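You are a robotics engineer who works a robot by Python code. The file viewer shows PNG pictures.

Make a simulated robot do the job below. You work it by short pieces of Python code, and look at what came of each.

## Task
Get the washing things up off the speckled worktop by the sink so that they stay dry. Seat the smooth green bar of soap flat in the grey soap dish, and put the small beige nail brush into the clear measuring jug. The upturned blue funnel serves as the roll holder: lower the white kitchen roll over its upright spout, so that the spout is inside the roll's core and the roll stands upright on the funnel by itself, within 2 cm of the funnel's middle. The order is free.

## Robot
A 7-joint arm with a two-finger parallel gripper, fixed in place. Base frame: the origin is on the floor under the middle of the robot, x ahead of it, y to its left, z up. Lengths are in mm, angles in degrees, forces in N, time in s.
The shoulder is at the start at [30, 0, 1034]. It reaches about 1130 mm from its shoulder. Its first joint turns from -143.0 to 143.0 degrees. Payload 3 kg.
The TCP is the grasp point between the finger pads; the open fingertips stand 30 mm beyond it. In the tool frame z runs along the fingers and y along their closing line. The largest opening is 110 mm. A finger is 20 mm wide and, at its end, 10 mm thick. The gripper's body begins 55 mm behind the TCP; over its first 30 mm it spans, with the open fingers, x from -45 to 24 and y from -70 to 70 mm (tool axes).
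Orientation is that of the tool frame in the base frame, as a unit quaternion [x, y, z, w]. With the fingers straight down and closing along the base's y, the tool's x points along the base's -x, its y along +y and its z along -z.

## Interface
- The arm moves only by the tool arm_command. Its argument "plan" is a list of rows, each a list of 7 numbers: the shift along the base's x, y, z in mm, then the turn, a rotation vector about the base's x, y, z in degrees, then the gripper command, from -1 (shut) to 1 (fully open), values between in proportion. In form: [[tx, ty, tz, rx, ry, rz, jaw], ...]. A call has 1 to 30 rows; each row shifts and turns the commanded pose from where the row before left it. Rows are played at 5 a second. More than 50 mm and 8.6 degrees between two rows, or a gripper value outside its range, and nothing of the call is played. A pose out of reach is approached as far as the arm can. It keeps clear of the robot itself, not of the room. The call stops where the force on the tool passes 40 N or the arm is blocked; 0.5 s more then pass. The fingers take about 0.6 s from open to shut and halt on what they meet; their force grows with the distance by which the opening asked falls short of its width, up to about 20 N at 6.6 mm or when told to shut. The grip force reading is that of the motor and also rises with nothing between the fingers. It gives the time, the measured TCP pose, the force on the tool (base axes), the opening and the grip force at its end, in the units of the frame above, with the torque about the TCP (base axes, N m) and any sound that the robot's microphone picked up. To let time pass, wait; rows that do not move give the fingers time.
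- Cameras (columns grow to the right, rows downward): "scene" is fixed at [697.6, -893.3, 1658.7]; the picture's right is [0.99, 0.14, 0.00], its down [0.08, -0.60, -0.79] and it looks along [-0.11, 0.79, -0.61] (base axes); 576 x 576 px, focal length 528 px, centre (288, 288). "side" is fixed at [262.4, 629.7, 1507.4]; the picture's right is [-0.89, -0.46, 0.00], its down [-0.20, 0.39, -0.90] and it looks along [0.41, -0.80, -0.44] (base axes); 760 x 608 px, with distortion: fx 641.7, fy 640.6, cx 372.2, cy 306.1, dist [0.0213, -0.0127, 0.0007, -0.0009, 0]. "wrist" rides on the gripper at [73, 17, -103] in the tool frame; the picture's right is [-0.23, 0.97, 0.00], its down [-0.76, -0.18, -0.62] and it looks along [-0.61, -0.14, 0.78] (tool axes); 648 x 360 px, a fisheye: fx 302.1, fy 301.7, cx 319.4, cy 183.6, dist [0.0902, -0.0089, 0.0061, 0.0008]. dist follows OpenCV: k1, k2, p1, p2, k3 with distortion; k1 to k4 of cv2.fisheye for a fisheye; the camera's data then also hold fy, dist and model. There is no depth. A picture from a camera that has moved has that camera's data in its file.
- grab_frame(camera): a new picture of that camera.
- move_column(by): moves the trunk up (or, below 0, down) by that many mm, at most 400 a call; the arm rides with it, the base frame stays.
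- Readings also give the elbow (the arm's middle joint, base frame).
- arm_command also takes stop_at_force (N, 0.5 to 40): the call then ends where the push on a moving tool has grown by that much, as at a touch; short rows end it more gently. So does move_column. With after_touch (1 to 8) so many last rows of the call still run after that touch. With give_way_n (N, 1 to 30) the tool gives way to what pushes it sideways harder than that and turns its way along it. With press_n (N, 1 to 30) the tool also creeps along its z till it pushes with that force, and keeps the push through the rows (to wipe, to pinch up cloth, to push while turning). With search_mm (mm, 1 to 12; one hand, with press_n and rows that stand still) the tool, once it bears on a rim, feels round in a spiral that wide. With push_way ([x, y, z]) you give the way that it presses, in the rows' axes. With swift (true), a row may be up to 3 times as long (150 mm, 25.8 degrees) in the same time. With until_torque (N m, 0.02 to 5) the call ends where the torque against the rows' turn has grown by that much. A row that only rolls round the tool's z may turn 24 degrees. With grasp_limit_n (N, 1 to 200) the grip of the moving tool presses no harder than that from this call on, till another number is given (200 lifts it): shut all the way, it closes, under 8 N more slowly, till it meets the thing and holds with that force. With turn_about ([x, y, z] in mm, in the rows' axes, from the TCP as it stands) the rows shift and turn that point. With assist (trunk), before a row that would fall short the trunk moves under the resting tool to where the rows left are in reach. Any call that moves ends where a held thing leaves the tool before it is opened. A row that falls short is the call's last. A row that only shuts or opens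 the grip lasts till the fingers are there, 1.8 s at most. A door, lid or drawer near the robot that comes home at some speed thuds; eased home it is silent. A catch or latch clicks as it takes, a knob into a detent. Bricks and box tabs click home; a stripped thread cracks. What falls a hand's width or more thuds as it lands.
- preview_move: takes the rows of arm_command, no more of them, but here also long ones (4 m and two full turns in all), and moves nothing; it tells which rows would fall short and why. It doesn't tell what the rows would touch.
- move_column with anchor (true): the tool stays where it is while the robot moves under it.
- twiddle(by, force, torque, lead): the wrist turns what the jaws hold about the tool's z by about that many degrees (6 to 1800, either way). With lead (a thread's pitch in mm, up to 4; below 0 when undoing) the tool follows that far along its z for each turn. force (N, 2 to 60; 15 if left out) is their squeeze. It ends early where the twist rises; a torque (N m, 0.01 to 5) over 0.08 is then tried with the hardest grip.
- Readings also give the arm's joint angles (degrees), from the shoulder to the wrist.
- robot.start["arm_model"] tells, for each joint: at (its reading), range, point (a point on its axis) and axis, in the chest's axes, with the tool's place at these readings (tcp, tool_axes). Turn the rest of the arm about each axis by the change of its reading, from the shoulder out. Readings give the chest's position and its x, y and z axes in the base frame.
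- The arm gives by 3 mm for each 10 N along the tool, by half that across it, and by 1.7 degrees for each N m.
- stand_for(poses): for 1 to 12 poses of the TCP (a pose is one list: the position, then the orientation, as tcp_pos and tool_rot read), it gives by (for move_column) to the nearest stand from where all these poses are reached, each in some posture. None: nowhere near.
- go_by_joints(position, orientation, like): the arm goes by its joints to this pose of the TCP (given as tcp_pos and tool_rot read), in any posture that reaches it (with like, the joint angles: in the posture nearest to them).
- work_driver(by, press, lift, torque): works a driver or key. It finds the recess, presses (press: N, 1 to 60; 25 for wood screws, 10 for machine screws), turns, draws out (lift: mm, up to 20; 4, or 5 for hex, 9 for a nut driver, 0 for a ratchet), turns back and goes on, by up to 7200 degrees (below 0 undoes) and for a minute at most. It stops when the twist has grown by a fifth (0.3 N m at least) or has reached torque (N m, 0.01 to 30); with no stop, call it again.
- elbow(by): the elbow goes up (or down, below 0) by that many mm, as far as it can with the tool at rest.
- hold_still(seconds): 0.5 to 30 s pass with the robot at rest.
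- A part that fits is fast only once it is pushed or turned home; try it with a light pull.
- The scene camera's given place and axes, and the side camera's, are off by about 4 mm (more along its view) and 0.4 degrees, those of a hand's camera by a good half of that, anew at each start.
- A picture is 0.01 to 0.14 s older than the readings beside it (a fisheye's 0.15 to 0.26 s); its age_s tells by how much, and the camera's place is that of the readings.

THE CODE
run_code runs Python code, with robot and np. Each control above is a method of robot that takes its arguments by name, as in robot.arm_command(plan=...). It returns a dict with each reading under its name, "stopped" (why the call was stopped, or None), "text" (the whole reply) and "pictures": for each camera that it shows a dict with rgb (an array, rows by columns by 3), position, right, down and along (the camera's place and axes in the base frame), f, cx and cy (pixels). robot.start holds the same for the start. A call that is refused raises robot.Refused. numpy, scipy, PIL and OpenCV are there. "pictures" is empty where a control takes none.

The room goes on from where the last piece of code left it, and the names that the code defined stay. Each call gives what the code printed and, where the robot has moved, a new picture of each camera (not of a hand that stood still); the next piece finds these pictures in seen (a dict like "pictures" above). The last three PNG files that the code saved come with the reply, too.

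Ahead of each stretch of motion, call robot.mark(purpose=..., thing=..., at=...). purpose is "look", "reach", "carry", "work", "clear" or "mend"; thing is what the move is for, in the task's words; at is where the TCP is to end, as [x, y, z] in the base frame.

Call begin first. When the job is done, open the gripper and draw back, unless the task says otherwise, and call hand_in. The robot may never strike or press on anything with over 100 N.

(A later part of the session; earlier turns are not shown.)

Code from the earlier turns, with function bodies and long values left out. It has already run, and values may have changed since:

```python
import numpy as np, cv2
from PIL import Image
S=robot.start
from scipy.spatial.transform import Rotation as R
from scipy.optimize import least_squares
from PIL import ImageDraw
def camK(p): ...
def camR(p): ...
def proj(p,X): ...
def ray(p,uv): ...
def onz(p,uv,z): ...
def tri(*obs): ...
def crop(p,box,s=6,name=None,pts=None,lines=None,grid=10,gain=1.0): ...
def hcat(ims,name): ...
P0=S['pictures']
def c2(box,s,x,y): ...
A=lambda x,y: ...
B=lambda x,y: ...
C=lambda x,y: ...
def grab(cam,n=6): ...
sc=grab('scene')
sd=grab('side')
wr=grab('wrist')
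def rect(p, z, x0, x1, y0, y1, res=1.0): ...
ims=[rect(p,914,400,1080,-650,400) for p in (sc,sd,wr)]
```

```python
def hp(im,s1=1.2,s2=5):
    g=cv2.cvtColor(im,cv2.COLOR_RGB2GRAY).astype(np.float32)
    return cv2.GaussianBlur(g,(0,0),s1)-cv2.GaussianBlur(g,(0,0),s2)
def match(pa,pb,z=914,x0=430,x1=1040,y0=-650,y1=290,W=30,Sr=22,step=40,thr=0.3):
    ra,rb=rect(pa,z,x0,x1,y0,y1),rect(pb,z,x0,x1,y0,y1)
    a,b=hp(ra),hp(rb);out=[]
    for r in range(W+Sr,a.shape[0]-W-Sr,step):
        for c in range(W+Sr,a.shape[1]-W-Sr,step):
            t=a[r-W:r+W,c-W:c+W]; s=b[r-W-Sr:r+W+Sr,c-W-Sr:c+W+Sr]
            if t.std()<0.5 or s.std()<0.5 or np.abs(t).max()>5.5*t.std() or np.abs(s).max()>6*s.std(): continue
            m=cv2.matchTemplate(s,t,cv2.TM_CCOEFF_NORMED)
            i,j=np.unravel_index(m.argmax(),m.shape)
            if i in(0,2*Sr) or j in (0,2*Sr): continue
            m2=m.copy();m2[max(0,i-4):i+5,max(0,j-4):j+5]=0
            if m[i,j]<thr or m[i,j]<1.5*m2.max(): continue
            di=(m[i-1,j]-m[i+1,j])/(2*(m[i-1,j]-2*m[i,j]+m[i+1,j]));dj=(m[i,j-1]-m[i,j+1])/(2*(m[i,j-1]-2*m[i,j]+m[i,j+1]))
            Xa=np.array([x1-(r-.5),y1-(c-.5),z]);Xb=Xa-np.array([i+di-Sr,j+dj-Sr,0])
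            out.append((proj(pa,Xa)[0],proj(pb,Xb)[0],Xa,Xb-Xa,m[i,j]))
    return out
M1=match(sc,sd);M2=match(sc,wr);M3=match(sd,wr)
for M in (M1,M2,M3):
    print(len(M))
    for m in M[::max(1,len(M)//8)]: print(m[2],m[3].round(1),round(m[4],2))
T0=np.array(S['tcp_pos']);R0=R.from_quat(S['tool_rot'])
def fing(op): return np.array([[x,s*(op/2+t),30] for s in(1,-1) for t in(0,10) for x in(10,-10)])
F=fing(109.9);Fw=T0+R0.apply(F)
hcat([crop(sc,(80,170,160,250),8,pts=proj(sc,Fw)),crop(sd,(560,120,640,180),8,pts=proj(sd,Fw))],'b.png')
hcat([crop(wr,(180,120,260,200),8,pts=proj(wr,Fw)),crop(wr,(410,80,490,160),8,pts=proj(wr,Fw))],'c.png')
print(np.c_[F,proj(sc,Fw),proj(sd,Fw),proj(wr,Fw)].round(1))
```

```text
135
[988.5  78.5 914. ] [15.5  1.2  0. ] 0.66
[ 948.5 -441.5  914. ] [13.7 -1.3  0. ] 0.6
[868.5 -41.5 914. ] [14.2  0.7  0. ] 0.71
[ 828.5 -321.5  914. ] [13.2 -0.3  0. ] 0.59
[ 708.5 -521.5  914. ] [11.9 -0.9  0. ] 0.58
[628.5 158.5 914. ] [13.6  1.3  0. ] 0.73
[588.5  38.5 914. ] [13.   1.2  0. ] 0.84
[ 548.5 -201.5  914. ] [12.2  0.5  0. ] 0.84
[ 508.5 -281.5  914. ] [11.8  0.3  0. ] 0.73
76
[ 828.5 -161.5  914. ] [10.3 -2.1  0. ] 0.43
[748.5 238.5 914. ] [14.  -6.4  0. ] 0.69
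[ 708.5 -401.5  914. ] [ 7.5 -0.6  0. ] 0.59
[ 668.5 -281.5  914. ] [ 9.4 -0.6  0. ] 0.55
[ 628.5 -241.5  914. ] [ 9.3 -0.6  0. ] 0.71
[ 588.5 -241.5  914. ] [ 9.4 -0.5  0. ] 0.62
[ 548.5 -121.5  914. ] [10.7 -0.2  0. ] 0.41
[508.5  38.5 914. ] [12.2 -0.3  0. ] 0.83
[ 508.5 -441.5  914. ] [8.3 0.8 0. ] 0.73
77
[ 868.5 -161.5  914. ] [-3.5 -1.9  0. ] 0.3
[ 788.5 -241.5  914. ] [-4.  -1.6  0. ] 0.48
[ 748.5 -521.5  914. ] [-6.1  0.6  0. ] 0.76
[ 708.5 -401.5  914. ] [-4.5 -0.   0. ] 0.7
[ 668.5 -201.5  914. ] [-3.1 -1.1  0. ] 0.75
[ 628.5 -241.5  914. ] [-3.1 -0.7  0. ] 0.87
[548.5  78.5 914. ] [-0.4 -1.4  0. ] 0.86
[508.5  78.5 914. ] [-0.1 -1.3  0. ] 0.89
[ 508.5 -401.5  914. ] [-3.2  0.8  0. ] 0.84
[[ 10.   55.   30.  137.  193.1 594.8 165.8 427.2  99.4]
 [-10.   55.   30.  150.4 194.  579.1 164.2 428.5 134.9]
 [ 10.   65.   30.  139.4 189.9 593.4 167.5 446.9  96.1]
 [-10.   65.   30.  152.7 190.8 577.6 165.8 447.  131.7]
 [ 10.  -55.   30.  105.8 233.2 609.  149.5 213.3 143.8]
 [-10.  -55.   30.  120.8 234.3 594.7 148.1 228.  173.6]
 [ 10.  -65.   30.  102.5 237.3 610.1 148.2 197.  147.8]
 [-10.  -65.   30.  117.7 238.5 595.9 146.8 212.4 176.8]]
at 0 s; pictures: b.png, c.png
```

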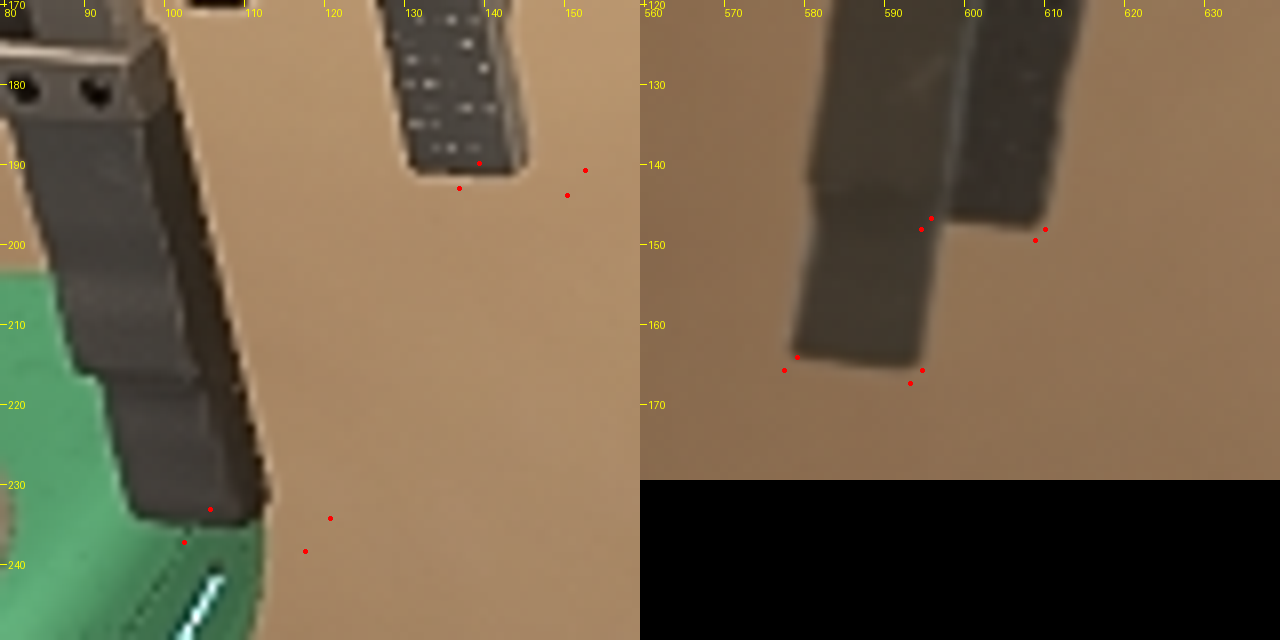

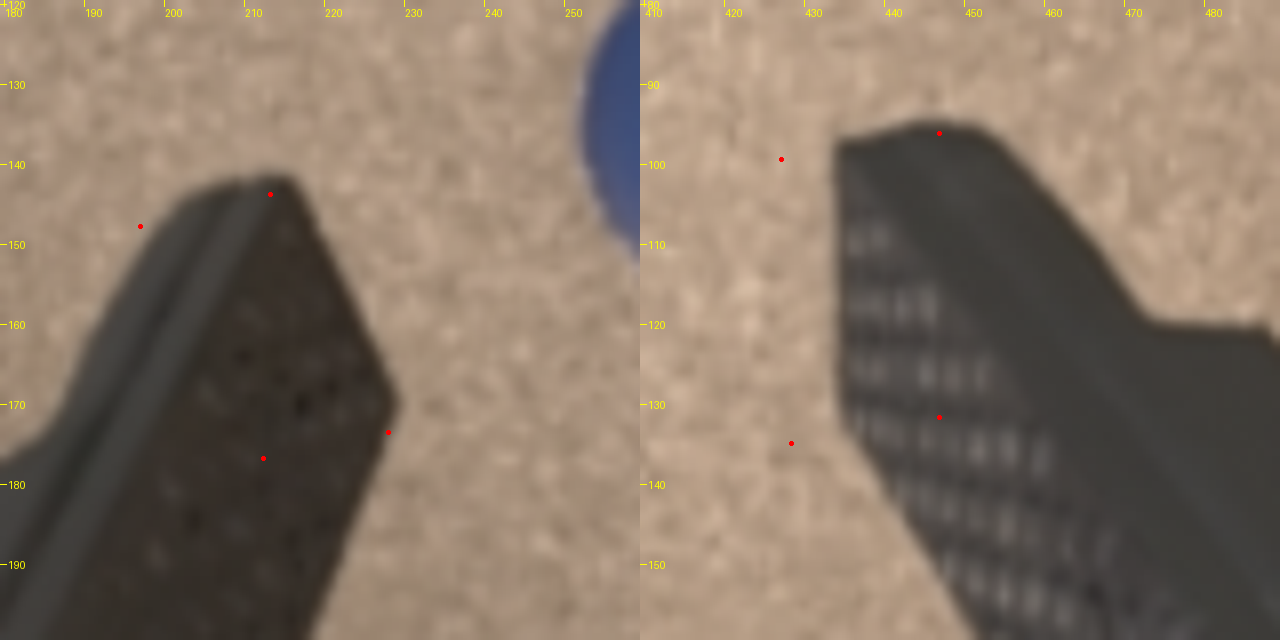

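```python
def corr(p,d):
    q=dict(p);Rc=camR(p);u,_,vt=np.linalg.svd(Rc);Rc=u@vt
    q['position']=np.array(p['position'],float)+Rc.T@d[:3]
    Rn=R.from_rotvec(np.radians(d[3:6])).as_matrix()@Rc
    q['right'],q['down'],q['along']=Rn
    return q
IDX={'scene':0,'side':6,'wrist':12}
sc['n']='scene';sd['n']='side';wr['n']='wrist'
PL=[(sc,sd,M1),(sc,wr,M2),(sd,wr,M3)]
a=lambda x,y:c2((80,170),8,x,y);b=lambda x,y:c2((560,120),8,x-640,y)
w1=lambda x,y:c2((180,120),8,x,y);w2=lambda x,y:c2((410,80),8,x-640,y)
mid=lambda i,j:(Fw[i]+Fw[j])/2
KN=[(sc,mid(0,1),a(464,177),.7),(sc,mid(6,7),a(190,524),.7),(sd,mid(2,3),b(854,364),.7),(sd,Fw[4],b(1038,231),1),
    (wr,Fw[0],w2(834,141),1.5),(wr,Fw[1],w2(838,420),1.5),(wr,Fw[4],w1(295,174),1.5),(wr,Fw[5],w1(403,402),1.5)]
TR=[[(sc,A(240,741)),(sd,B(923,455)),(wr,C(258,559))],[(sc,A(800,236)),(sd,B(313,177))]]
def cc(p,x): i=IDX[p['n']]; return corr(p,x[i:i+6])
def resid(x):
    r=[x[0:6]/[3,3,6,.3,.3,.3],x[6:12]/[3,3,6,.3,.3,.3],x[12:18]/[2,2,3,.2,.2,.2]]
    for pa,pb,M in PL:
        if len(M)<2: continue
        Xa=onz(cc(pa,x),[m[0] for m in M],x[18]);Xb=onz(cc(pb,x),[m[1] for m in M],x[18])
        r.append((Xa-Xb)[:,:2].ravel()/1.0*min(1,np.sqrt(30/len(M))))
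    for p,X,uv,s in KN: r.append((proj(cc(p,x),X)[0]-uv)/s)
    for k,ob in enumerate(TR):
        for p,uv in ob: r.append((proj(cc(p,x),x[19+3*k:22+3*k])[0]-uv)/.5)
    return np.concatenate(r)
x0=np.r_[np.zeros(18),914,594,-425,1040,742,-301,1143]
sol=least_squares(resid,x0,loss='soft_l1',f_scale=2);XC=sol.x
print(XC[:18].reshape(3,6).round(2),XC[18:].round(1))
print(np.sqrt(np.diag(np.linalg.inv(sol.jac.T@sol.jac))).round(2))
print(resid(XC)[-26:].round(1), np.std(resid(XC)[18:-26]))
SC,SD,WR=[cc(p,XC) for p in (sc,sd,wr)]
```

```text
[[ 3.74  2.7  -1.56  0.07 -0.41 -0.05]
 [ 0.11 -0.76  9.77  0.03 -0.17 -0.05]
 [-1.95  0.98  1.87  0.09  0.04  0.18]] [ 913.6  598.7 -429.3 1037.6  746.8 -307.7 1141.2]
[1.87 1.01 3.19 0.06 0.1  0.09 2.04 1.21 4.08 0.04 0.11 0.06 0.48 0.49
 0.76 0.07 0.1  0.09 1.85 1.22 1.07 1.47 1.74 1.41 1.13]
[-0.5 -0.7  0.   0.4 -0.9  0.3 -0.1 -0.3 -0.6 -0.5 -0.4  0.3 -0.2 -0.4
  0.5  0.8 -0.2  0.3  0.5  0.1  0.6  0.6  0.1 -0.   0.1  0. ] 0.6707003030932057
at 0 s; pictures: none, as the robot has not moved
```

```python
ZT=913.6
def rview(p,z,cx,cy,h=80,s=4,gain=1.,lines=None,stretch=False):
    arr=rect(p,z,cx-h,cx+h,cy-h,cy+h,1/s).astype(float)*gain
    if stretch:
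        lo,hi=np.percentile(arr,[1,99]);arr=(arr-lo)/(hi-lo)*255
    im=Image.fromarray(np.clip(arr,0,255).astype(np.uint8));d=ImageDraw.Draw(im)
    f=lambda x,y:((cy+h-y)*s,(cx+h-x)*s)
    for x in range(int(np.ceil((cx-h)/20))*20,int(cx+h),20):
        v=f(x,0)[1];d.line([(0,v),(6,v)],fill='yellow');d.text((8,v-5),str(x),fill='yellow')
    for y in range(int(np.ceil((cy-h)/20))*20,int(cy+h),20):
        u=f(0,y)[0];d.line([(u,0),(u,6)],fill='yellow');d.text((u-8,8),str(y),fill='yellow')
    for L in (lines or []): d.line([f(q[0],q[1]) for q in L],fill='red')
    return im
def circ(c,r,z,n=60): t=np.linspace(0,2*np.pi,n);return np.c_[c[0]+r*np.cos(t),c[1]+r*np.sin(t),np.full(n,z)]
def fitc(P):
    Aa=np.c_[2*P[:,0],2*P[:,1],np.ones(len(P))];s=np.linalg.lstsq(Aa,(P[:,:2]**2).sum(1),rcond=None)[0]
    return s[:2].round(1),round(np.sqrt(s[2]+s[0]**2+s[1]**2),2)
for p in (SC,SD):
    im=rect(p,1141.2,670,830,-390,-230,.25);g=im[:,:,1]
    cs,_=cv2.findContours((g>195).astype(np.uint8),cv2.RETR_LIST,cv2.CHAIN_APPROX_NONE)
    for c in sorted(cs,key=len)[-2:]:
        c=c[:,0];print(fitc(np.c_[830-c[:,1]*.25,-230-c[:,0]*.25]))
hcat([rview(p,938,775,225,80,3) for p in (SC,SD,WR)],'a.png')
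hcat([rview(p,945,695,-15,80,3) for p in (SC,SD)]+[rview(WR,930,592,-315,80,3)],'b.png')
i1=[rview(p,917,950,-5,100,3,stretch=True) for p in (SC,SD)];i2=[rview(p,1060,950,-5,100,3,stretch=True) for p in (SC,SD)]
Image.fromarray(np.vstack([np.hstack(i1),np.hstack(i2)])).save('c.png')
```

```text
(array([ 746.6, -307.6]), np.float64(21.02))
(array([ 746.4, -307.5]), np.float64(54.92))
(array([ 746.6, -307.3]), np.float64(21.7))
(array([ 747.2, -307.9]), np.float64(55.06))
at 0 s; pictures: a.png, b.png, c.png
```

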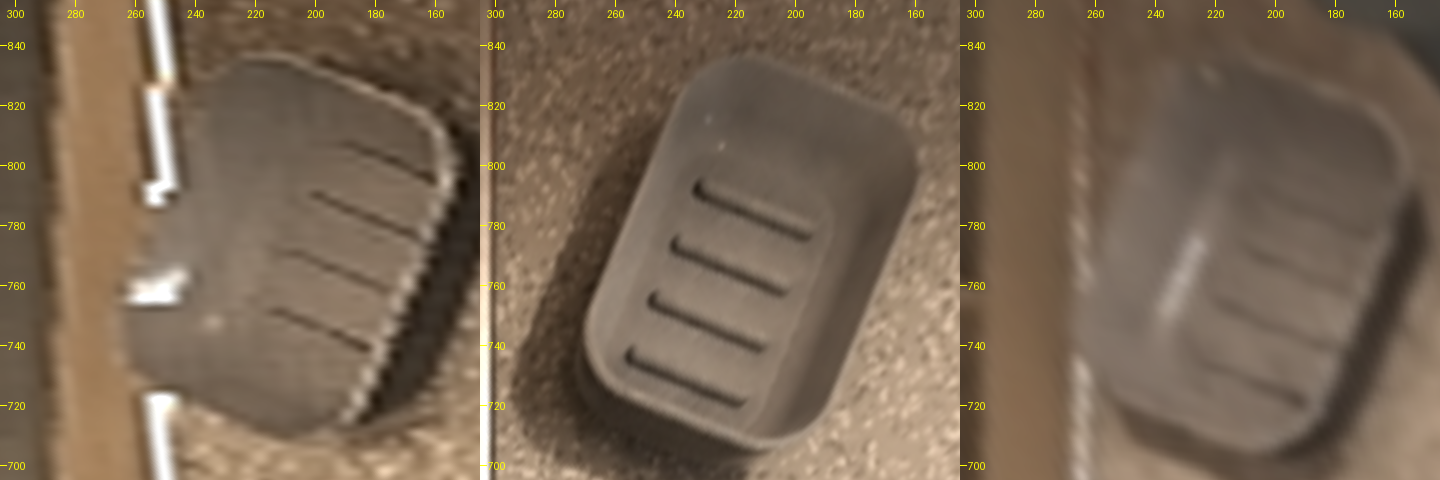

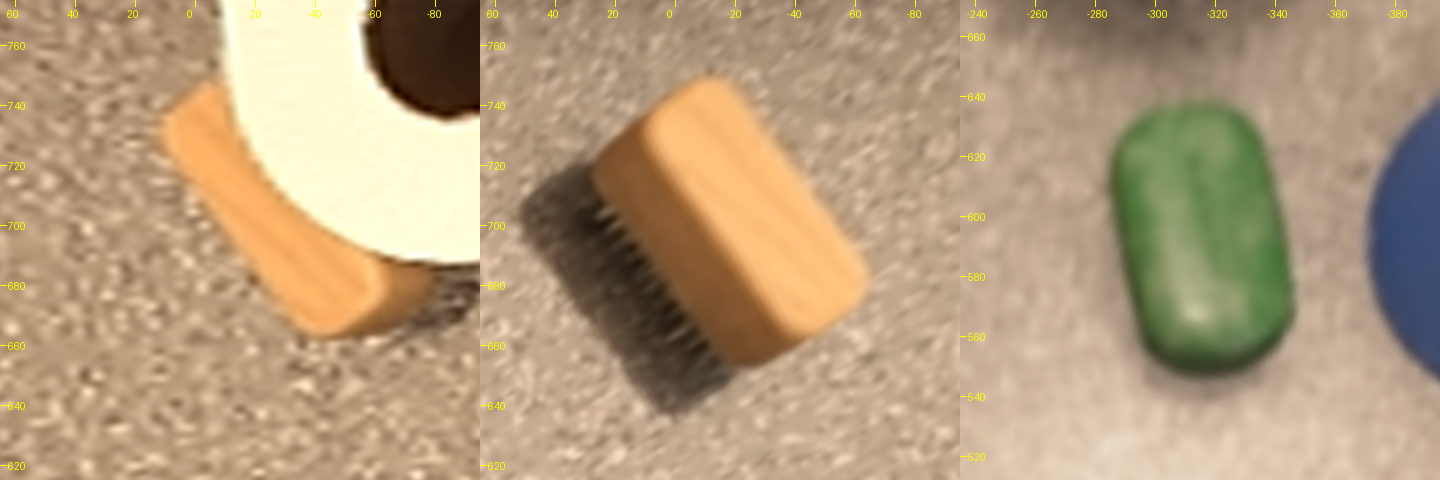

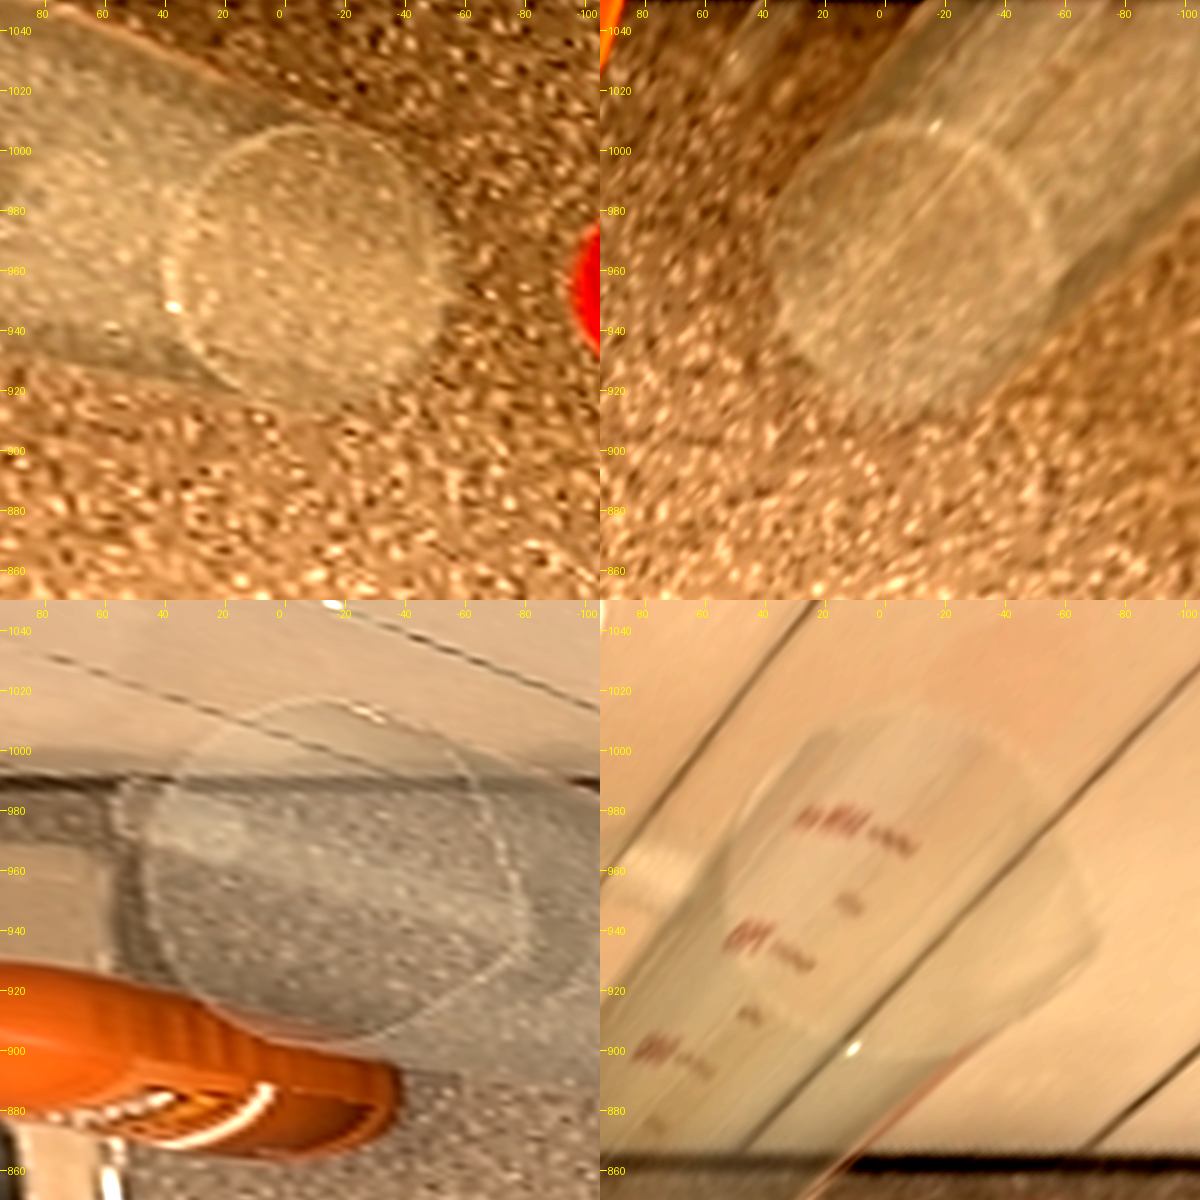

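```python
print('green pod',tri((SC,(151,117)),(SD,(557,33))))
print('wrist cam',tri((SC,(44,96)),(SD,(681,45))))
def onx(p,uv,x):
    d=ray(p,uv);o=p['position'];return (o+d*(x-o[0])/d[0]).round(0)
print('wall',onz(SC,(500,297),ZT),onz(SD,(200,335),ZT))
for uv in [(55,140),(312,85),(30,0),(310,0)]: print('bracket',onx(SD,uv,1052))
for z in (1480,1520,1560,1600): print('shelf edge',z,onz(SC,(447,0),z).round(),onz(SC,(575,232),z).round(),onz(SC,(457,0),z).round(),onz(SC,(575,195),z).round())
print('spray head',tri((SC,(447,173)),(SD,(5,363))),tri((SC,(455,197)),(SD,(66,338))))
print('spray base',onz(SD,(72,485),ZT))
print('timer',tri((SC,(465,360)),(SD,(246,324))))
crop(sc,(0,0,200,260),4,'a.png',grid=20)
crop(sd,(500,0,720,180),5,'b.png',grid=20)
# soap silhouette fit (rounded box support function)
def outline(p,box,fn,s=6):
    im=np.array(crop(p,box,s,grid=0)).astype(float);m=fn(im).astype(np.uint8)
    cs,_=cv2.findContours(m,cv2.RETR_EXTERNAL,cv2.CHAIN_APPROX_NONE);c=max(cs,key=cv2.contourArea)
    h=cv2.convexHull(c)[:,0];return np.c_[box[0]+(h[:,0]+.5)/s-.5,box[1]+(h[:,1]+.5)/s-.5]
gf=lambda im:(im[...,1]>0.985*im[...,0])&(im[...,1]>im[...,2]*1.1)
boxes=[(235,390,300,440),(420,335,485,380),(310,95,365,155)]
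OL=[outline(p,bx,gf) for p,bx in zip((SC,SD,WR),boxes)]
def superq(q):
    cx,cy,ang,a,b,h,e1,e2=q
    u,v=np.meshgrid(np.linspace(-np.pi,np.pi,120),np.linspace(-np.pi/2,np.pi/2,41))
    f=lambda t,e:np.sign(t)*np.abs(t)**e
    P=np.c_[(a*f(np.cos(v),e1)*f(np.cos(u),e2)).ravel(),(b*f(np.cos(v),e1)*f(np.sin(u),e2)).ravel(),(h*f(np.sin(v),e1)).ravel()]
    return R.from_euler('z',ang,degrees=True).apply(P)+[cx,cy,ZT+h]
dirs=np.c_[np.cos(np.arange(36)*np.pi/18),np.sin(np.arange(36)*np.pi/18)]
def rs(q): 
    P=superq(q);return np.concatenate([(proj(p,P)@dirs.T).max(0)-(o@dirs.T).max(0) for p,o in zip((SC,SD,WR),OL)])
so=least_squares(rs,[593,-316,10,43,27,15,.6,.5],diff_step=1e-3);print(so.x.round(2),so.fun.std())
hcat([crop(p,bx,7,lines=[o]) for p,bx,o in zip((SC,SD,WR),boxes,OL)],'c.png')
```

```text
green pod (array([ 481.9, -353.6, 1454.2]), [0.3, 0.3])
wrist cam (array([ 319. , -282. , 1447.3]), [0.6, 0.6])
wall [1058.57216922   92.29488493  913.6       ] [1056.82960989 -190.57809035  913.6       ]
bracket [1052.   34. 1324.]
bracket [1052. -617. 1325.]
bracket [1052.   26. 1494.]
bracket [1052. -622. 1490.]
shelf edge 1480 [ 854.  257. 1480.] [ 847. -584. 1480.] [ 873.  260. 1480.] [ 862. -532. 1480.]
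shelf edge 1520 [ 820.   -3. 1520.] [ 814. -655. 1520.] [ 835.   -0. 1520.] [ 826. -614. 1520.]
shelf edge 1560 [ 786. -262. 1560.] [ 782. -725. 1560.] [ 796. -261. 1560.] [ 790. -696. 1560.]
shelf edge 1600 [ 751. -522. 1600.] [ 749. -795. 1600.] [ 757. -521. 1600.] [ 754. -778. 1600.]
spray head (array([ 918.1,  256.8, 1129.8]), [0.9, 0.9]) (array([ 929. ,  169.7, 1115.8]), [0.2, 0.2])
spray base [926.65924571 211.30796757 913.6       ]
timer (array([ 934.4, -181.2,  970.9]), [0.3, 0.3])
[ 592.28 -315.78   12.57   42.49   27.59   15.97    0.63    0.63] 0.34745026595172895
at 0 s; pictures: a.png, b.png, c.png
```

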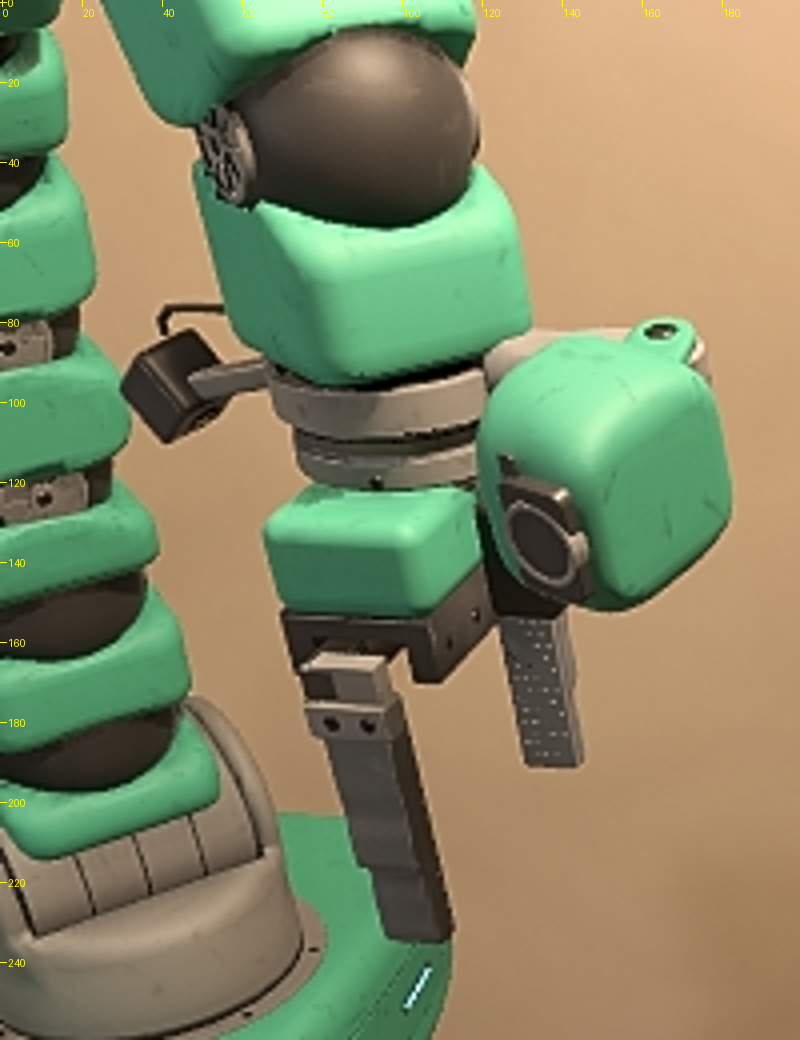

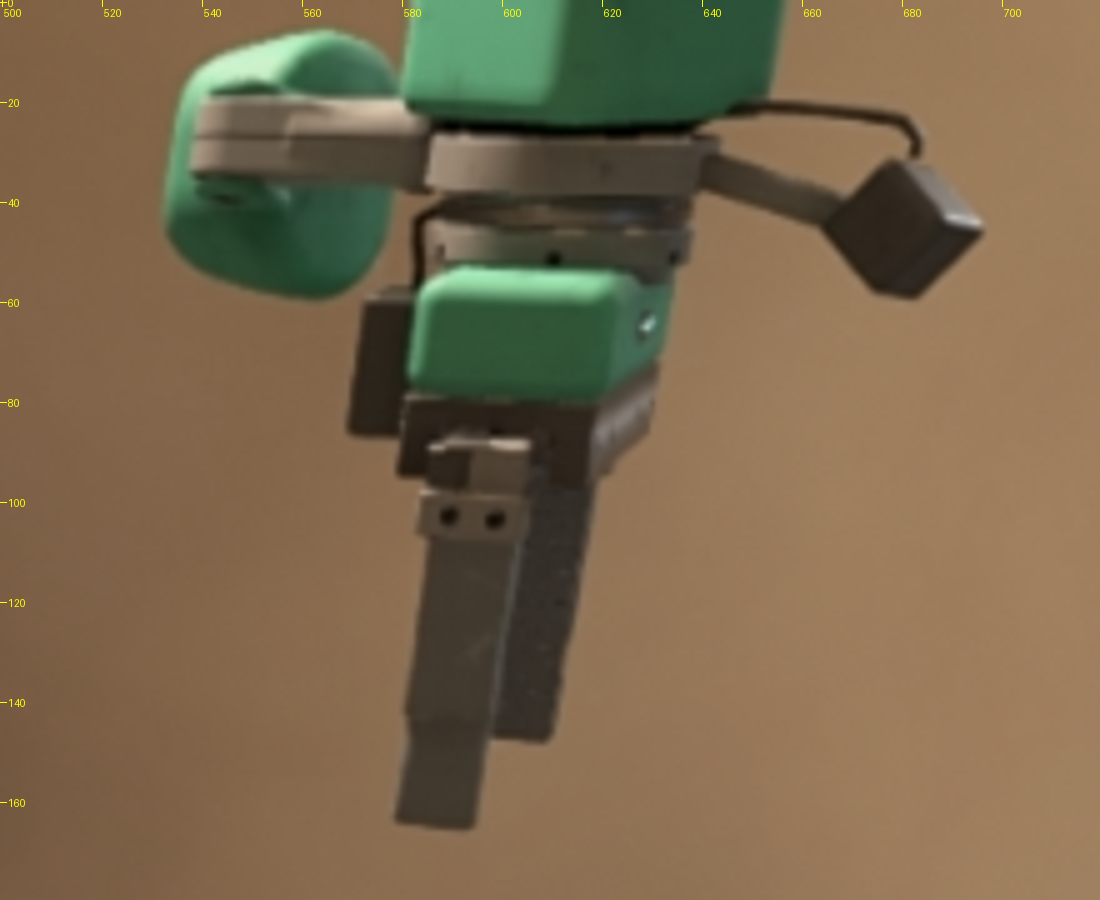

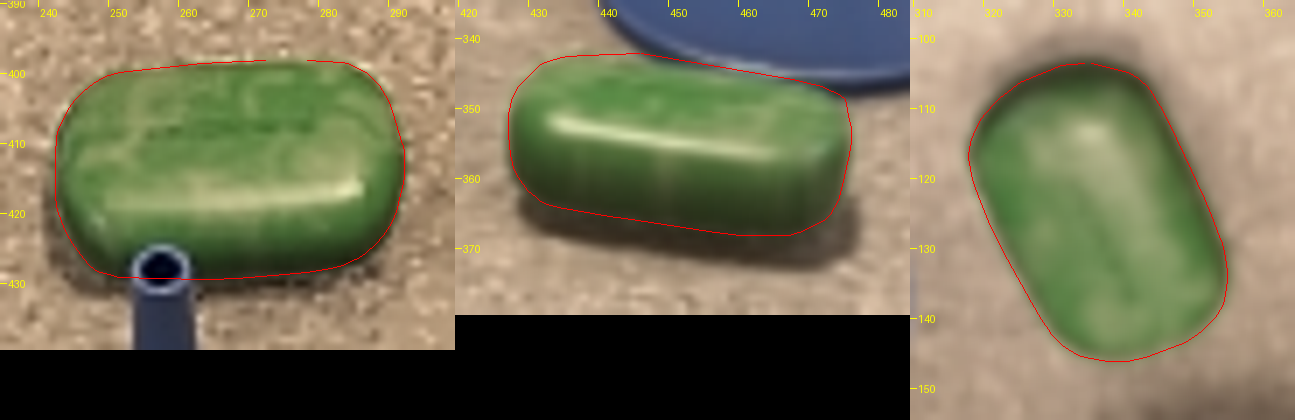

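```python
def ony(p,uv,y):
    d=ray(p,uv);o=p['position'];return (o+d*(y-o[1])/d[1]).round(0)
print('brace',[ony(SD,uv,32) for uv in [(55,118),(60,85),(72,50),(88,22),(104,0)]])
# pod silhouettes
podA=np.array([c2((0,0),4,*q) for q in [(478,440),(490,385),(560,337),(640,325),(680,318),(708,350),(722,420),(732,510),(720,550),(660,598),(610,610),(560,603),(520,580),(495,530)]])
podB=np.array([c2((500,0),5,*q) for q in [(163,220),(172,140),(190,80),(240,50),(320,30),(365,45),(395,85),(392,200),(378,260),(350,288),(315,298),(230,285),(180,258)]])
def sq3(c,ang,a,b,h,e,nu=48,nv=21):
    u,v=np.meshgrid(np.linspace(-np.pi,np.pi,nu),np.linspace(-np.pi/2,np.pi/2,nv));f=lambda t:np.sign(t)*np.abs(t)**e
    P=np.c_[(a*f(np.cos(v))*f(np.cos(u))).ravel(),(b*f(np.cos(v))*f(np.sin(u))).ravel(),(h*f(np.sin(v))).ravel()]
    return R.from_euler('z',ang,degrees=True).apply(P)+c
def rs2(q):
    P=sq3(q[:3],*q[3:7],.45);return np.concatenate([(proj(p,P)@dirs.T).max(0)-(o@dirs.T).max(0) for p,o in ((SC,podA),(SD,podB))])
for a0 in (-35,0):
    s2=least_squares(rs2,[482,-353,1454,a0,28,38,34],diff_step=1e-3);print('pod',s2.x.round(1),s2.fun.std())
def rrect(c,ang,a,b,r,z):
    P=[]
    for k,(sx,sy) in enumerate([(1,1),(-1,1),(-1,-1),(1,-1)]):
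        for t in np.linspace(k*np.pi/2,(k+1)*np.pi/2,8):P.append([sx*(a-r)+r*np.cos(t),sy*(b-r)+r*np.sin(t),0])
    P.append(P[0]);return R.from_euler('z',ang,degrees=True).apply(P)+[c[0],c[1],z]
dB=np.array([c2((90,460),8,*q) for q in [(145,375),(165,315),(215,270),(510,140),(590,120),(660,130),(700,165),(905,405),(926,460),(912,520),(865,565),(560,730),(450,757),(380,745),(335,705),(160,425)]])
dA=np.array([c2((310,160),5,*q) for q in [(191,450),(200,428),(228,399),(250,389),(280,389),(425,425),(450,440),(456,462),(445,482),(420,512),(395,524),(360,524),(215,477),(196,465)]])
def rs3(q):
    P=rrect(q[:2],*q[2:]);return np.concatenate([(proj(p,P)@dirs.T).max(0)-(o@dirs.T).max(0) for p,o in ((SC,dA),(SD,dB))])
s3=least_squares(rs3,[772,212,-21,60,43,20,935],diff_step=1e-4);print('dish',s3.x.round(1),s3.fun.std());DISH=s3.x
L=[rrect(DISH[:2],*DISH[2:]),rrect(DISH[:2],DISH[2],DISH[3]-14,DISH[4]-14,10,917)]
Rd=R.from_euler('z',DISH[2],degrees=True)
for k in(-30,-10,10,30):L.append(Rd.apply([[k,-21,0],[k,21,0]])+[DISH[0],DISH[1],919])
hcat([crop(SD,(100,465,215,565),7,lines=[proj(SD,l) for l in L],gain=1.4),crop(SC,(340,230,410,275),8,lines=[proj(SC,l) for l in L],gain=1.4)],'a.png')
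L=[rrect((706,-27),36,45,16.5,9,z) for z in(944,927)]+[rrect((706,-27),36,39,12,3,ZT)]
hcat([crop(SD,(265,395,355,450),8,lines=[proj(SD,l) for l in L]),crop(SC,(310,285,375,335),8,lines=[proj(SC,l) for l in L])],'b.png')
L=[circ((960.5,-9),56.5,1056),circ((961,-9),47.5,917)]
hcat([crop(SD,(95,290,215,420),6,lines=[proj(SD,l) for l in L],gain=1.5),crop(SC,(425,235,520,350),6,lines=[proj(SC,l) for l in L],gain=1.5)],'c.png')
def ori(yaw,tilt,side=0): return R.from_euler('z',yaw,degrees=True)*R.from_euler('x',side,degrees=True)*R.from_euler('y',180-tilt,degrees=True)
print(ori(0,30).as_matrix().round(2))
for nm,pos,o in [('soap',(580,-318,950),ori(12.6,28)),('dish',(762,216,957),ori(-22,28)),('brush',(667,-55,949),ori(36,52)),('jug0',(941,-9,1010),ori(0,0)),('jug10',(938,-9,1012),ori(0,10)),('jug20',(935,-9,1020),ori(0,20)),('roll',(747,-270,1115),ori(0,0)),('fun',(599,-392,1270),ori(0,0))]:
    print(nm,robot.stand_for(poses=[list(pos)+list(o.as_quat())])['text'])
```

```text
brace [array([1045.,   32., 1353.]), array([1022.,   32., 1396.]), array([ 987.,   32., 1439.]), array([ 950.,   32., 1472.]), array([ 918.,   32., 1495.])]
pod [ 481.7 -347.9 1454.3   -3.1   24.    37.    30.9] 1.3469456514263818
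pod [ 4.8150e+02 -3.4740e+02  1.4543e+03  7.0000e-01  2.5300e+01  3.7800e+01
  3.0600e+01] 1.343211076034114
dish [773.2 212.8 -23.4  60.9  43.7  22.5 935.6] 0.4088266761966047
[[-0.87  0.    0.5 ]
 [ 0.    1.    0.  ]
 [-0.5   0.   -0.87]]
soap by: 0.0
dish by: 0.0
brush by: 0.0
jug0 by: None
jug10 by: None
jug20 by: None
roll by: None
fun by: None
at 0 s; pictures: scene, wrist, side, a.png, b.png, c.png
```

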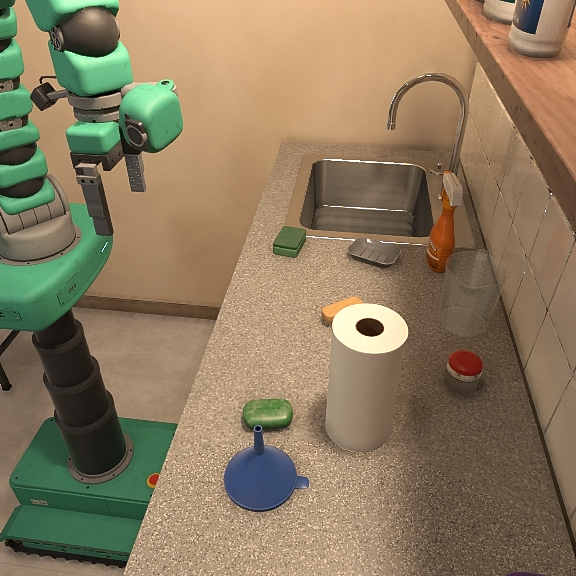

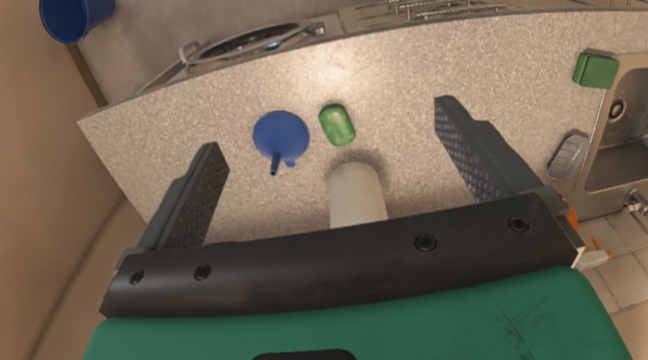

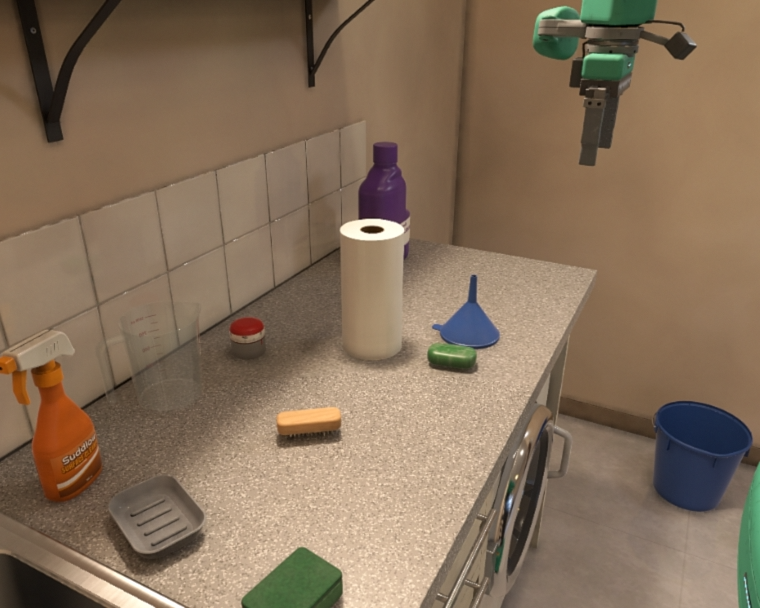

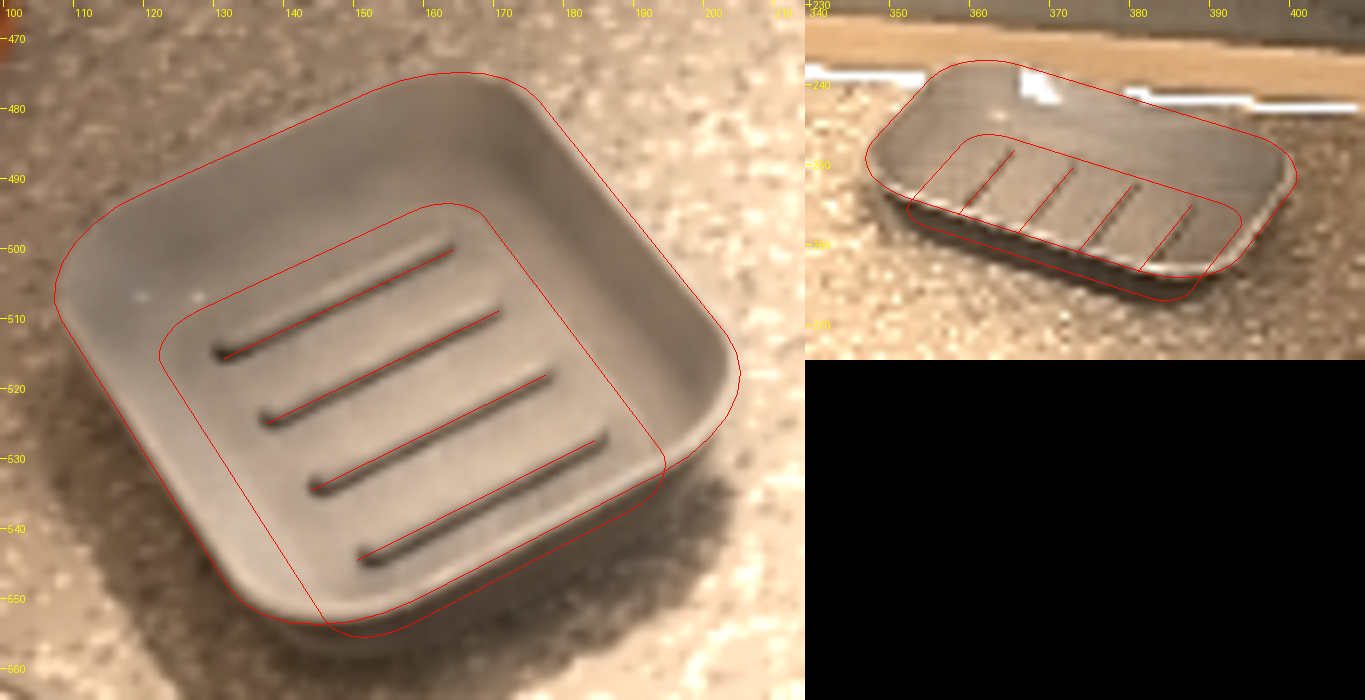

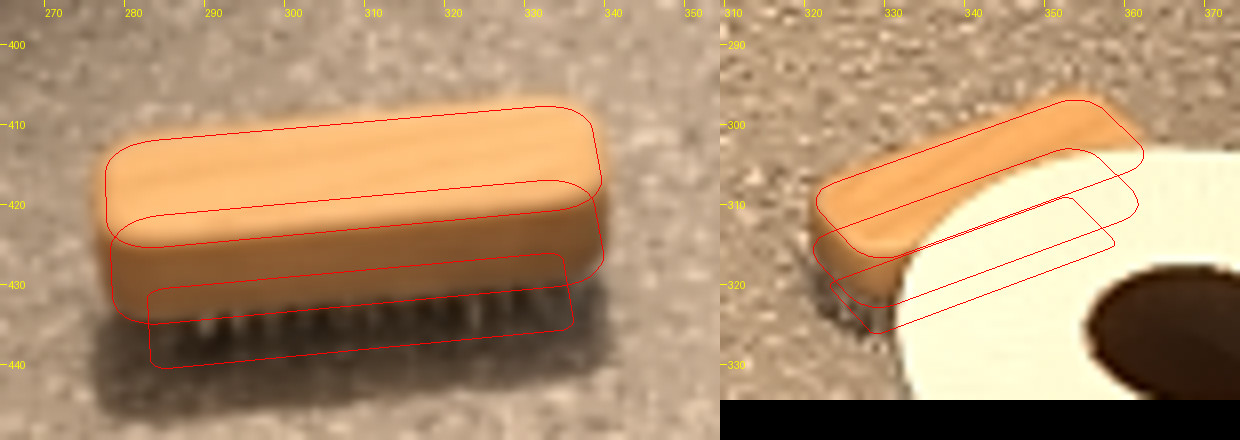

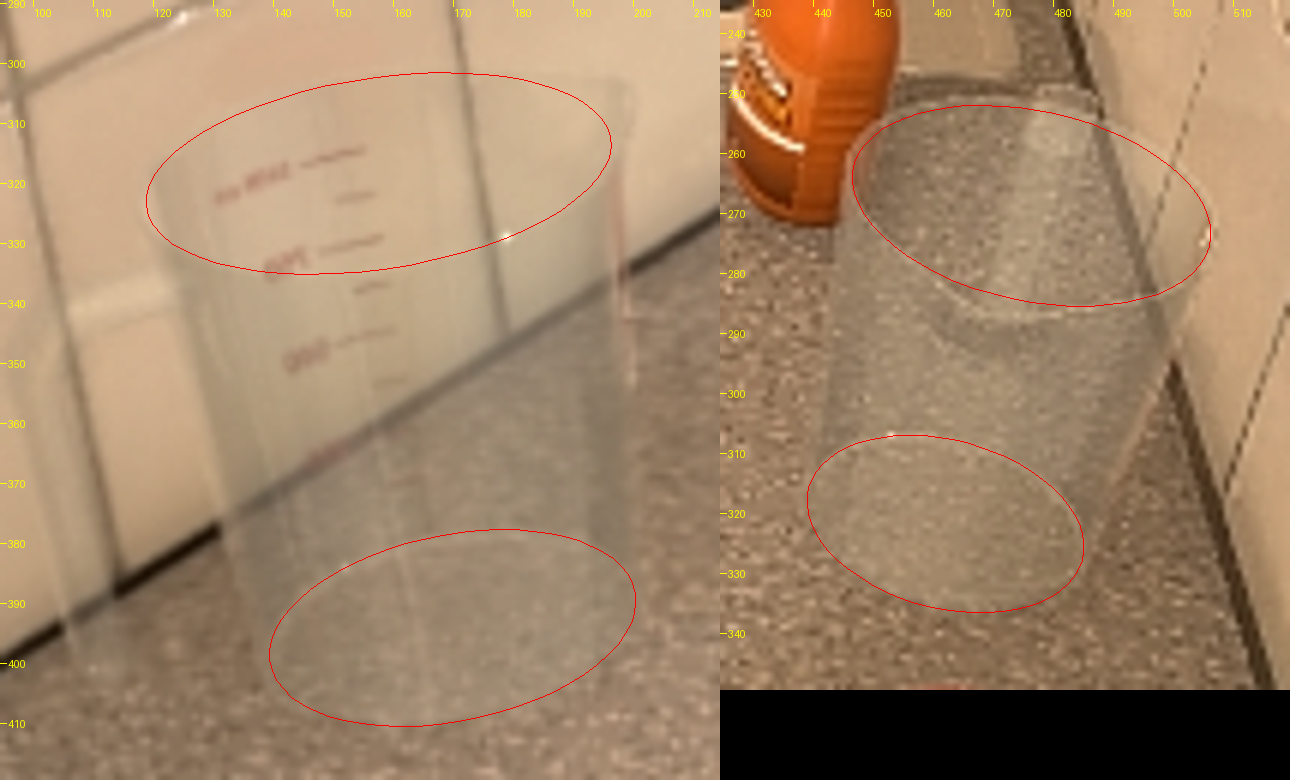

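```python
AM=S['arm_model'];AT=np.array(AM['at']);RG=np.array(AM['range']);PT=np.array(AM['point']);AX=np.array(AM['axis'])
def fk(q,chest=(1.0,0.1,1118.1)):
    Rm=np.eye(3);t=np.zeros(3);pts=[]
    for i in range(7):
        pts.append(Rm@PT[i]+t)
        Ri=R.from_rotvec(AX[i]*np.radians(q[i]-AT[i])).as_matrix()
        t=t+Rm@(PT[i]-Ri@PT[i]);Rm=Rm@Ri
    return Rm@np.array(AM['tcp'])+t+chest,R.from_matrix(Rm@np.array(AM['tool_axes']).T),np.array(pts)+chest
def ik(pos,o,q0=AT,cz=1118.1):
    def f(q):
        p,r,_=fk(q,(1,0,cz));return np.r_[p-pos,(r*o.inv()).as_rotvec()*400,(q-q0)*0.003,q[2]*0.02]
    s=least_squares(f,np.clip(q0,RG[:,0]+.01,RG[:,1]-.01),bounds=(RG[:,0],RG[:,1]));return s.x,np.linalg.norm(s.fun[:6])
def sf(pos,o): return robot.stand_for(poses=[[float(v) for v in pos]+[float(v) for v in o.as_quat()]])['by']
for nm,pos,yaw in [('jug',(930,-9,1025),0),('jugup',(930,-9,1130),0),('roll',(750,-270,1115),-21),('rollnear',(713,-294,1115),-23),('funup',(620,-400,1265),-34),('funupnear',(569,-407,1265),-36),('fun',(620,-400,1170),-34)]:
    for tilt in (0,10,20,30,40):
        q,e=ik(np.array(pos),ori(yaw,tilt));q2,e2=ik(np.array(pos),ori(yaw,tilt),cz=1196)
        print(nm,tilt,sf(pos,ori(yaw,tilt)),round(e,1),round(e2,1),q.round(0),q2.round(0))
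```

```text
jug 0 None 201.8 209.0 [ 0. 26.  0. -2. -0. 33. -1.] [ 0. 27.  0. -2. -0. 31. -1.]
jug 10 None 172.7 180.8 [ 1. 26.  0. -2.  0. 30. -1.] [ 1. 28.  0. -2.  0. 28. -1.]
jug 20 None 145.2 154.6 [ 1. 26.  0. -2.  0. 27. -1.] [ 1. 28.  0. -2.  0. 25. -1.]
jug 30 None 119.9 131.1 [ 1. 26.  0. -2.  0. 24. -1.] [ 1. 28.  0. -2.  0. 22. -1.]
jug 40 0.0 97.8 111.2 [ 1. 27.  0. -2.  0. 21. -1.] [ 1. 29.  0. -2.  1. 19. -1.]
jugup 0 None 202.5 200.9 [ 0. 23.  0. -2. -0. 35. -1.] [ 0. 25.  0. -2. -0. 34. -1.]
jugup 10 None 172.6 171.5 [ 1. 23.  0. -2.  0. 33. -1.] [ 1. 25.  0. -2.  0. 31. -1.]
jugup 20 None 143.7 143.6 [ 1. 24.  0. -2.  0. 30. -1.] [ 1. 25.  0. -2.  0. 28. -1.]
jugup 30 None 116.5 117.8 [ 1. 24.  0. -2.  0. 27. -1.] [ 1. 26.  0. -2.  0. 25. -1.]
jugup 40 0.0 91.8 94.9 [ 1. 24.  0. -2.  0. 24. -1.] [ 1. 26.  0. -2.  0. 22. -1.]
roll 0 None 84.0 83.2 [20. 23.  0. -2. -0. 38.  0.] [20. 25.  0. -2. -0. 36.  0.]
roll 10 0.0 53.5 53.1 [20. 23.  0. -2. -0. 35.  0.] [20. 25.  0. -2. -0. 33.  0.]
roll 20 0.0 23.7 24.2 [20. 24.  0. -2. -0. 32.  0.] [20. 26.  0. -2. -0. 30.  0.]
roll 30 0.0 0.0 0.0 [21. 22. -0.  2. -0. 26.  1.] [20. 25. -0.  1. -0. 24.  1.]
roll 40 0.0 0.0 0.0 [20. 20. -0.  7. -0. 17.  1.] [20. 22.  0.  7. -1. 15.  1.]
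rollnear 0 0.0 61.2 60.4 [23. 23.  0. -2. -0. 38. -0.] [23. 25.  0. -2. -0. 36. -0.]
rollnear 10 0.0 30.7 30.2 [23. 23.  0. -2.  0. 35. -0.] [23. 25.  0. -2.  0. 33. -0.]
rollnear 20 0.0 0.7 1.0 [23. 23.  0. -2.  0. 33. -0.] [23. 26.  0. -2.  0. 30. -0.]
rollnear 30 0.0 0.0 0.0 [23. 19. -0.  7.  0. 21. -0.] [23. 22.  0.  7.  0. 19. -0.]
rollnear 40 0.0 0.0 0.0 [24. 18. -0. 11.  1. 14. -1.] [23. 21.  0. 10.  0. 12. -1.]
funup 0 None 62.2 42.7 [34. 17.  0.  2. -0. 39. -0.] [34. 20.  0. -0. -0. 39. -0.]
funup 10 0.0 27.4 11.0 [34. 19.  0. -1. -0. 39. -0.] [34. 21.  0. -2. -0. 38. -0.]
funup 20 0.0 0.0 0.0 [34. 17.  0.  1. -0. 34. -0.] [34. 17.  0.  6. -0. 28. -0.]
funup 30 0.0 0.0 0.0 [34. 14.  0.  8. -0. 25. -0.] [34. 15.  0. 10.  0. 21. -0.]
funup 40 0.0 0.0 0.0 [34. 13. -0. 12.  0. 18. -0.] [34. 15. -0. 13.  0. 15. -0.]
funupnear 0 None 33.1 11.2 [37. 17.  0.  3. -0. 39. -1.] [37. 20.  0.  1. -0. 39. -1.]
funupnear 10 0.0 0.0 0.0 [36. 17.  0.  2. -0. 37. -1.] [37. 17.  0.  6. -0. 32. -1.]
funupnear 20 0.0 0.0 0.0 [37. 13.  0.  8.  0. 29. -1.] [37. 15.  0. 11.  0. 24. -1.]
funupnear 30 0.0 0.0 0.0 [37. 12. -0. 12.  1. 22. -1.] [38. 14. -0. 14.  1. 18. -2.]
funupnear 40 0.0 0.0 0.0 [38. 11. -0. 15.  2. 16. -2.] [38. 13. -0. 16.  3. 12. -3.]
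fun 0 0.0 39.7 32.6 [34. 21.  0. -1. -0. 39. -0.] [34. 24.  0. -2. -0. 38. -0.]
fun 10 0.0 8.5 2.1 [34. 22.  0. -2. -0. 38. -0.] [34. 24.  0. -2. -0. 35. -0.]
fun 20 0.0 0.0 0.0 [34. 18.  0.  6. -0. 28. -0.] [34. 20.  0.  7. -0. 24. -0.]
fun 30 0.0 0.0 0.0 [34. 16.  0. 10.  0. 20. -0.] [34. 18.  0. 11.  0. 17. -0.]
fun 40 0.0 0.0 0.0 [34. 15. -0. 13.  0. 14. -0.] [34. 18. -0. 14.  0. 11. -0.]
at 0 s; pictures: scene, wrist, side
```

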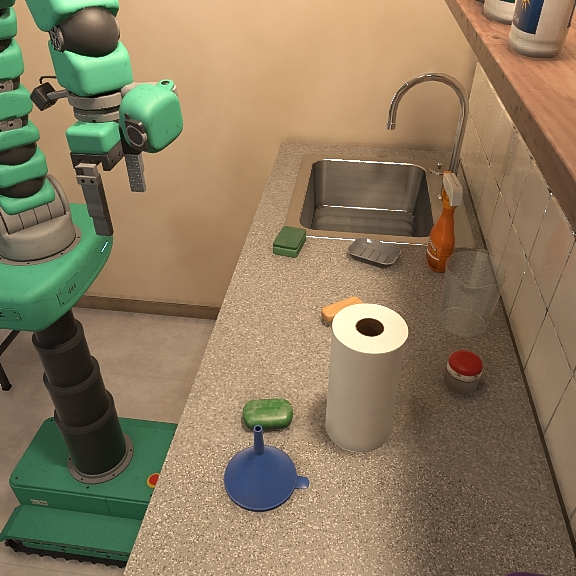

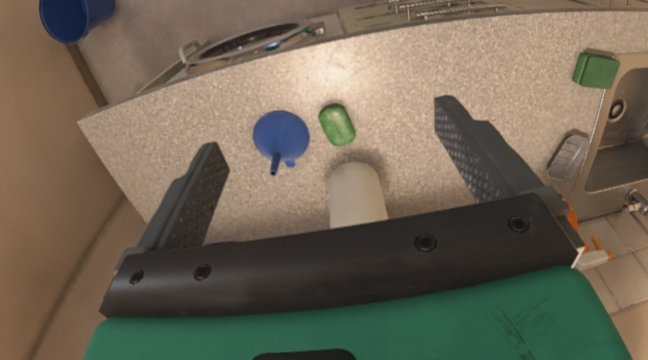

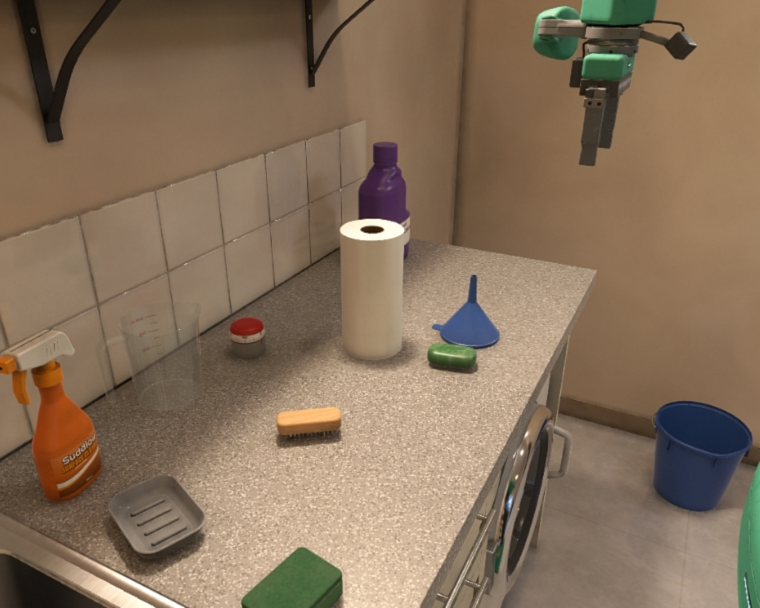

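```python
import time
t=time.time()
def maxr(z,tilt):
    lo,hi=560,1100;b=None
    for i in range(7):
        m=(lo+hi)/2;r=sf((m,0,z),ori(0,tilt))
        if r is None:hi=m
        else:lo=m;b=r
    return round(lo),b
for z,ts in [(1030,(20,30,35,40)),(1115,(0,10,30,40)),(1170,(0,)),(1220,(0,)),(1255,(0,5,10))]:
    print(z,[(tl,maxr(z,tl)) for tl in ts],round(time.time()-t))
```

```text
1030 [(20, (881, 0.0)), (30, (919, 0.0)), (35, (935, 0.0)), (40, (952, 0.0))] 4
1115 [(0, (775, 0.0)), (10, (822, 0.0)), (30, (906, 0.0)), (40, (944, 0.0))] 7
1170 [(0, (758, 0.0))] 8
1220 [(0, (733, 0.0))] 9
1255 [(0, (712, 0.0)), (5, (741, 0.0)), (10, (771, 0.0))] 12
at 0 s; pictures: scene, wrist, side
```

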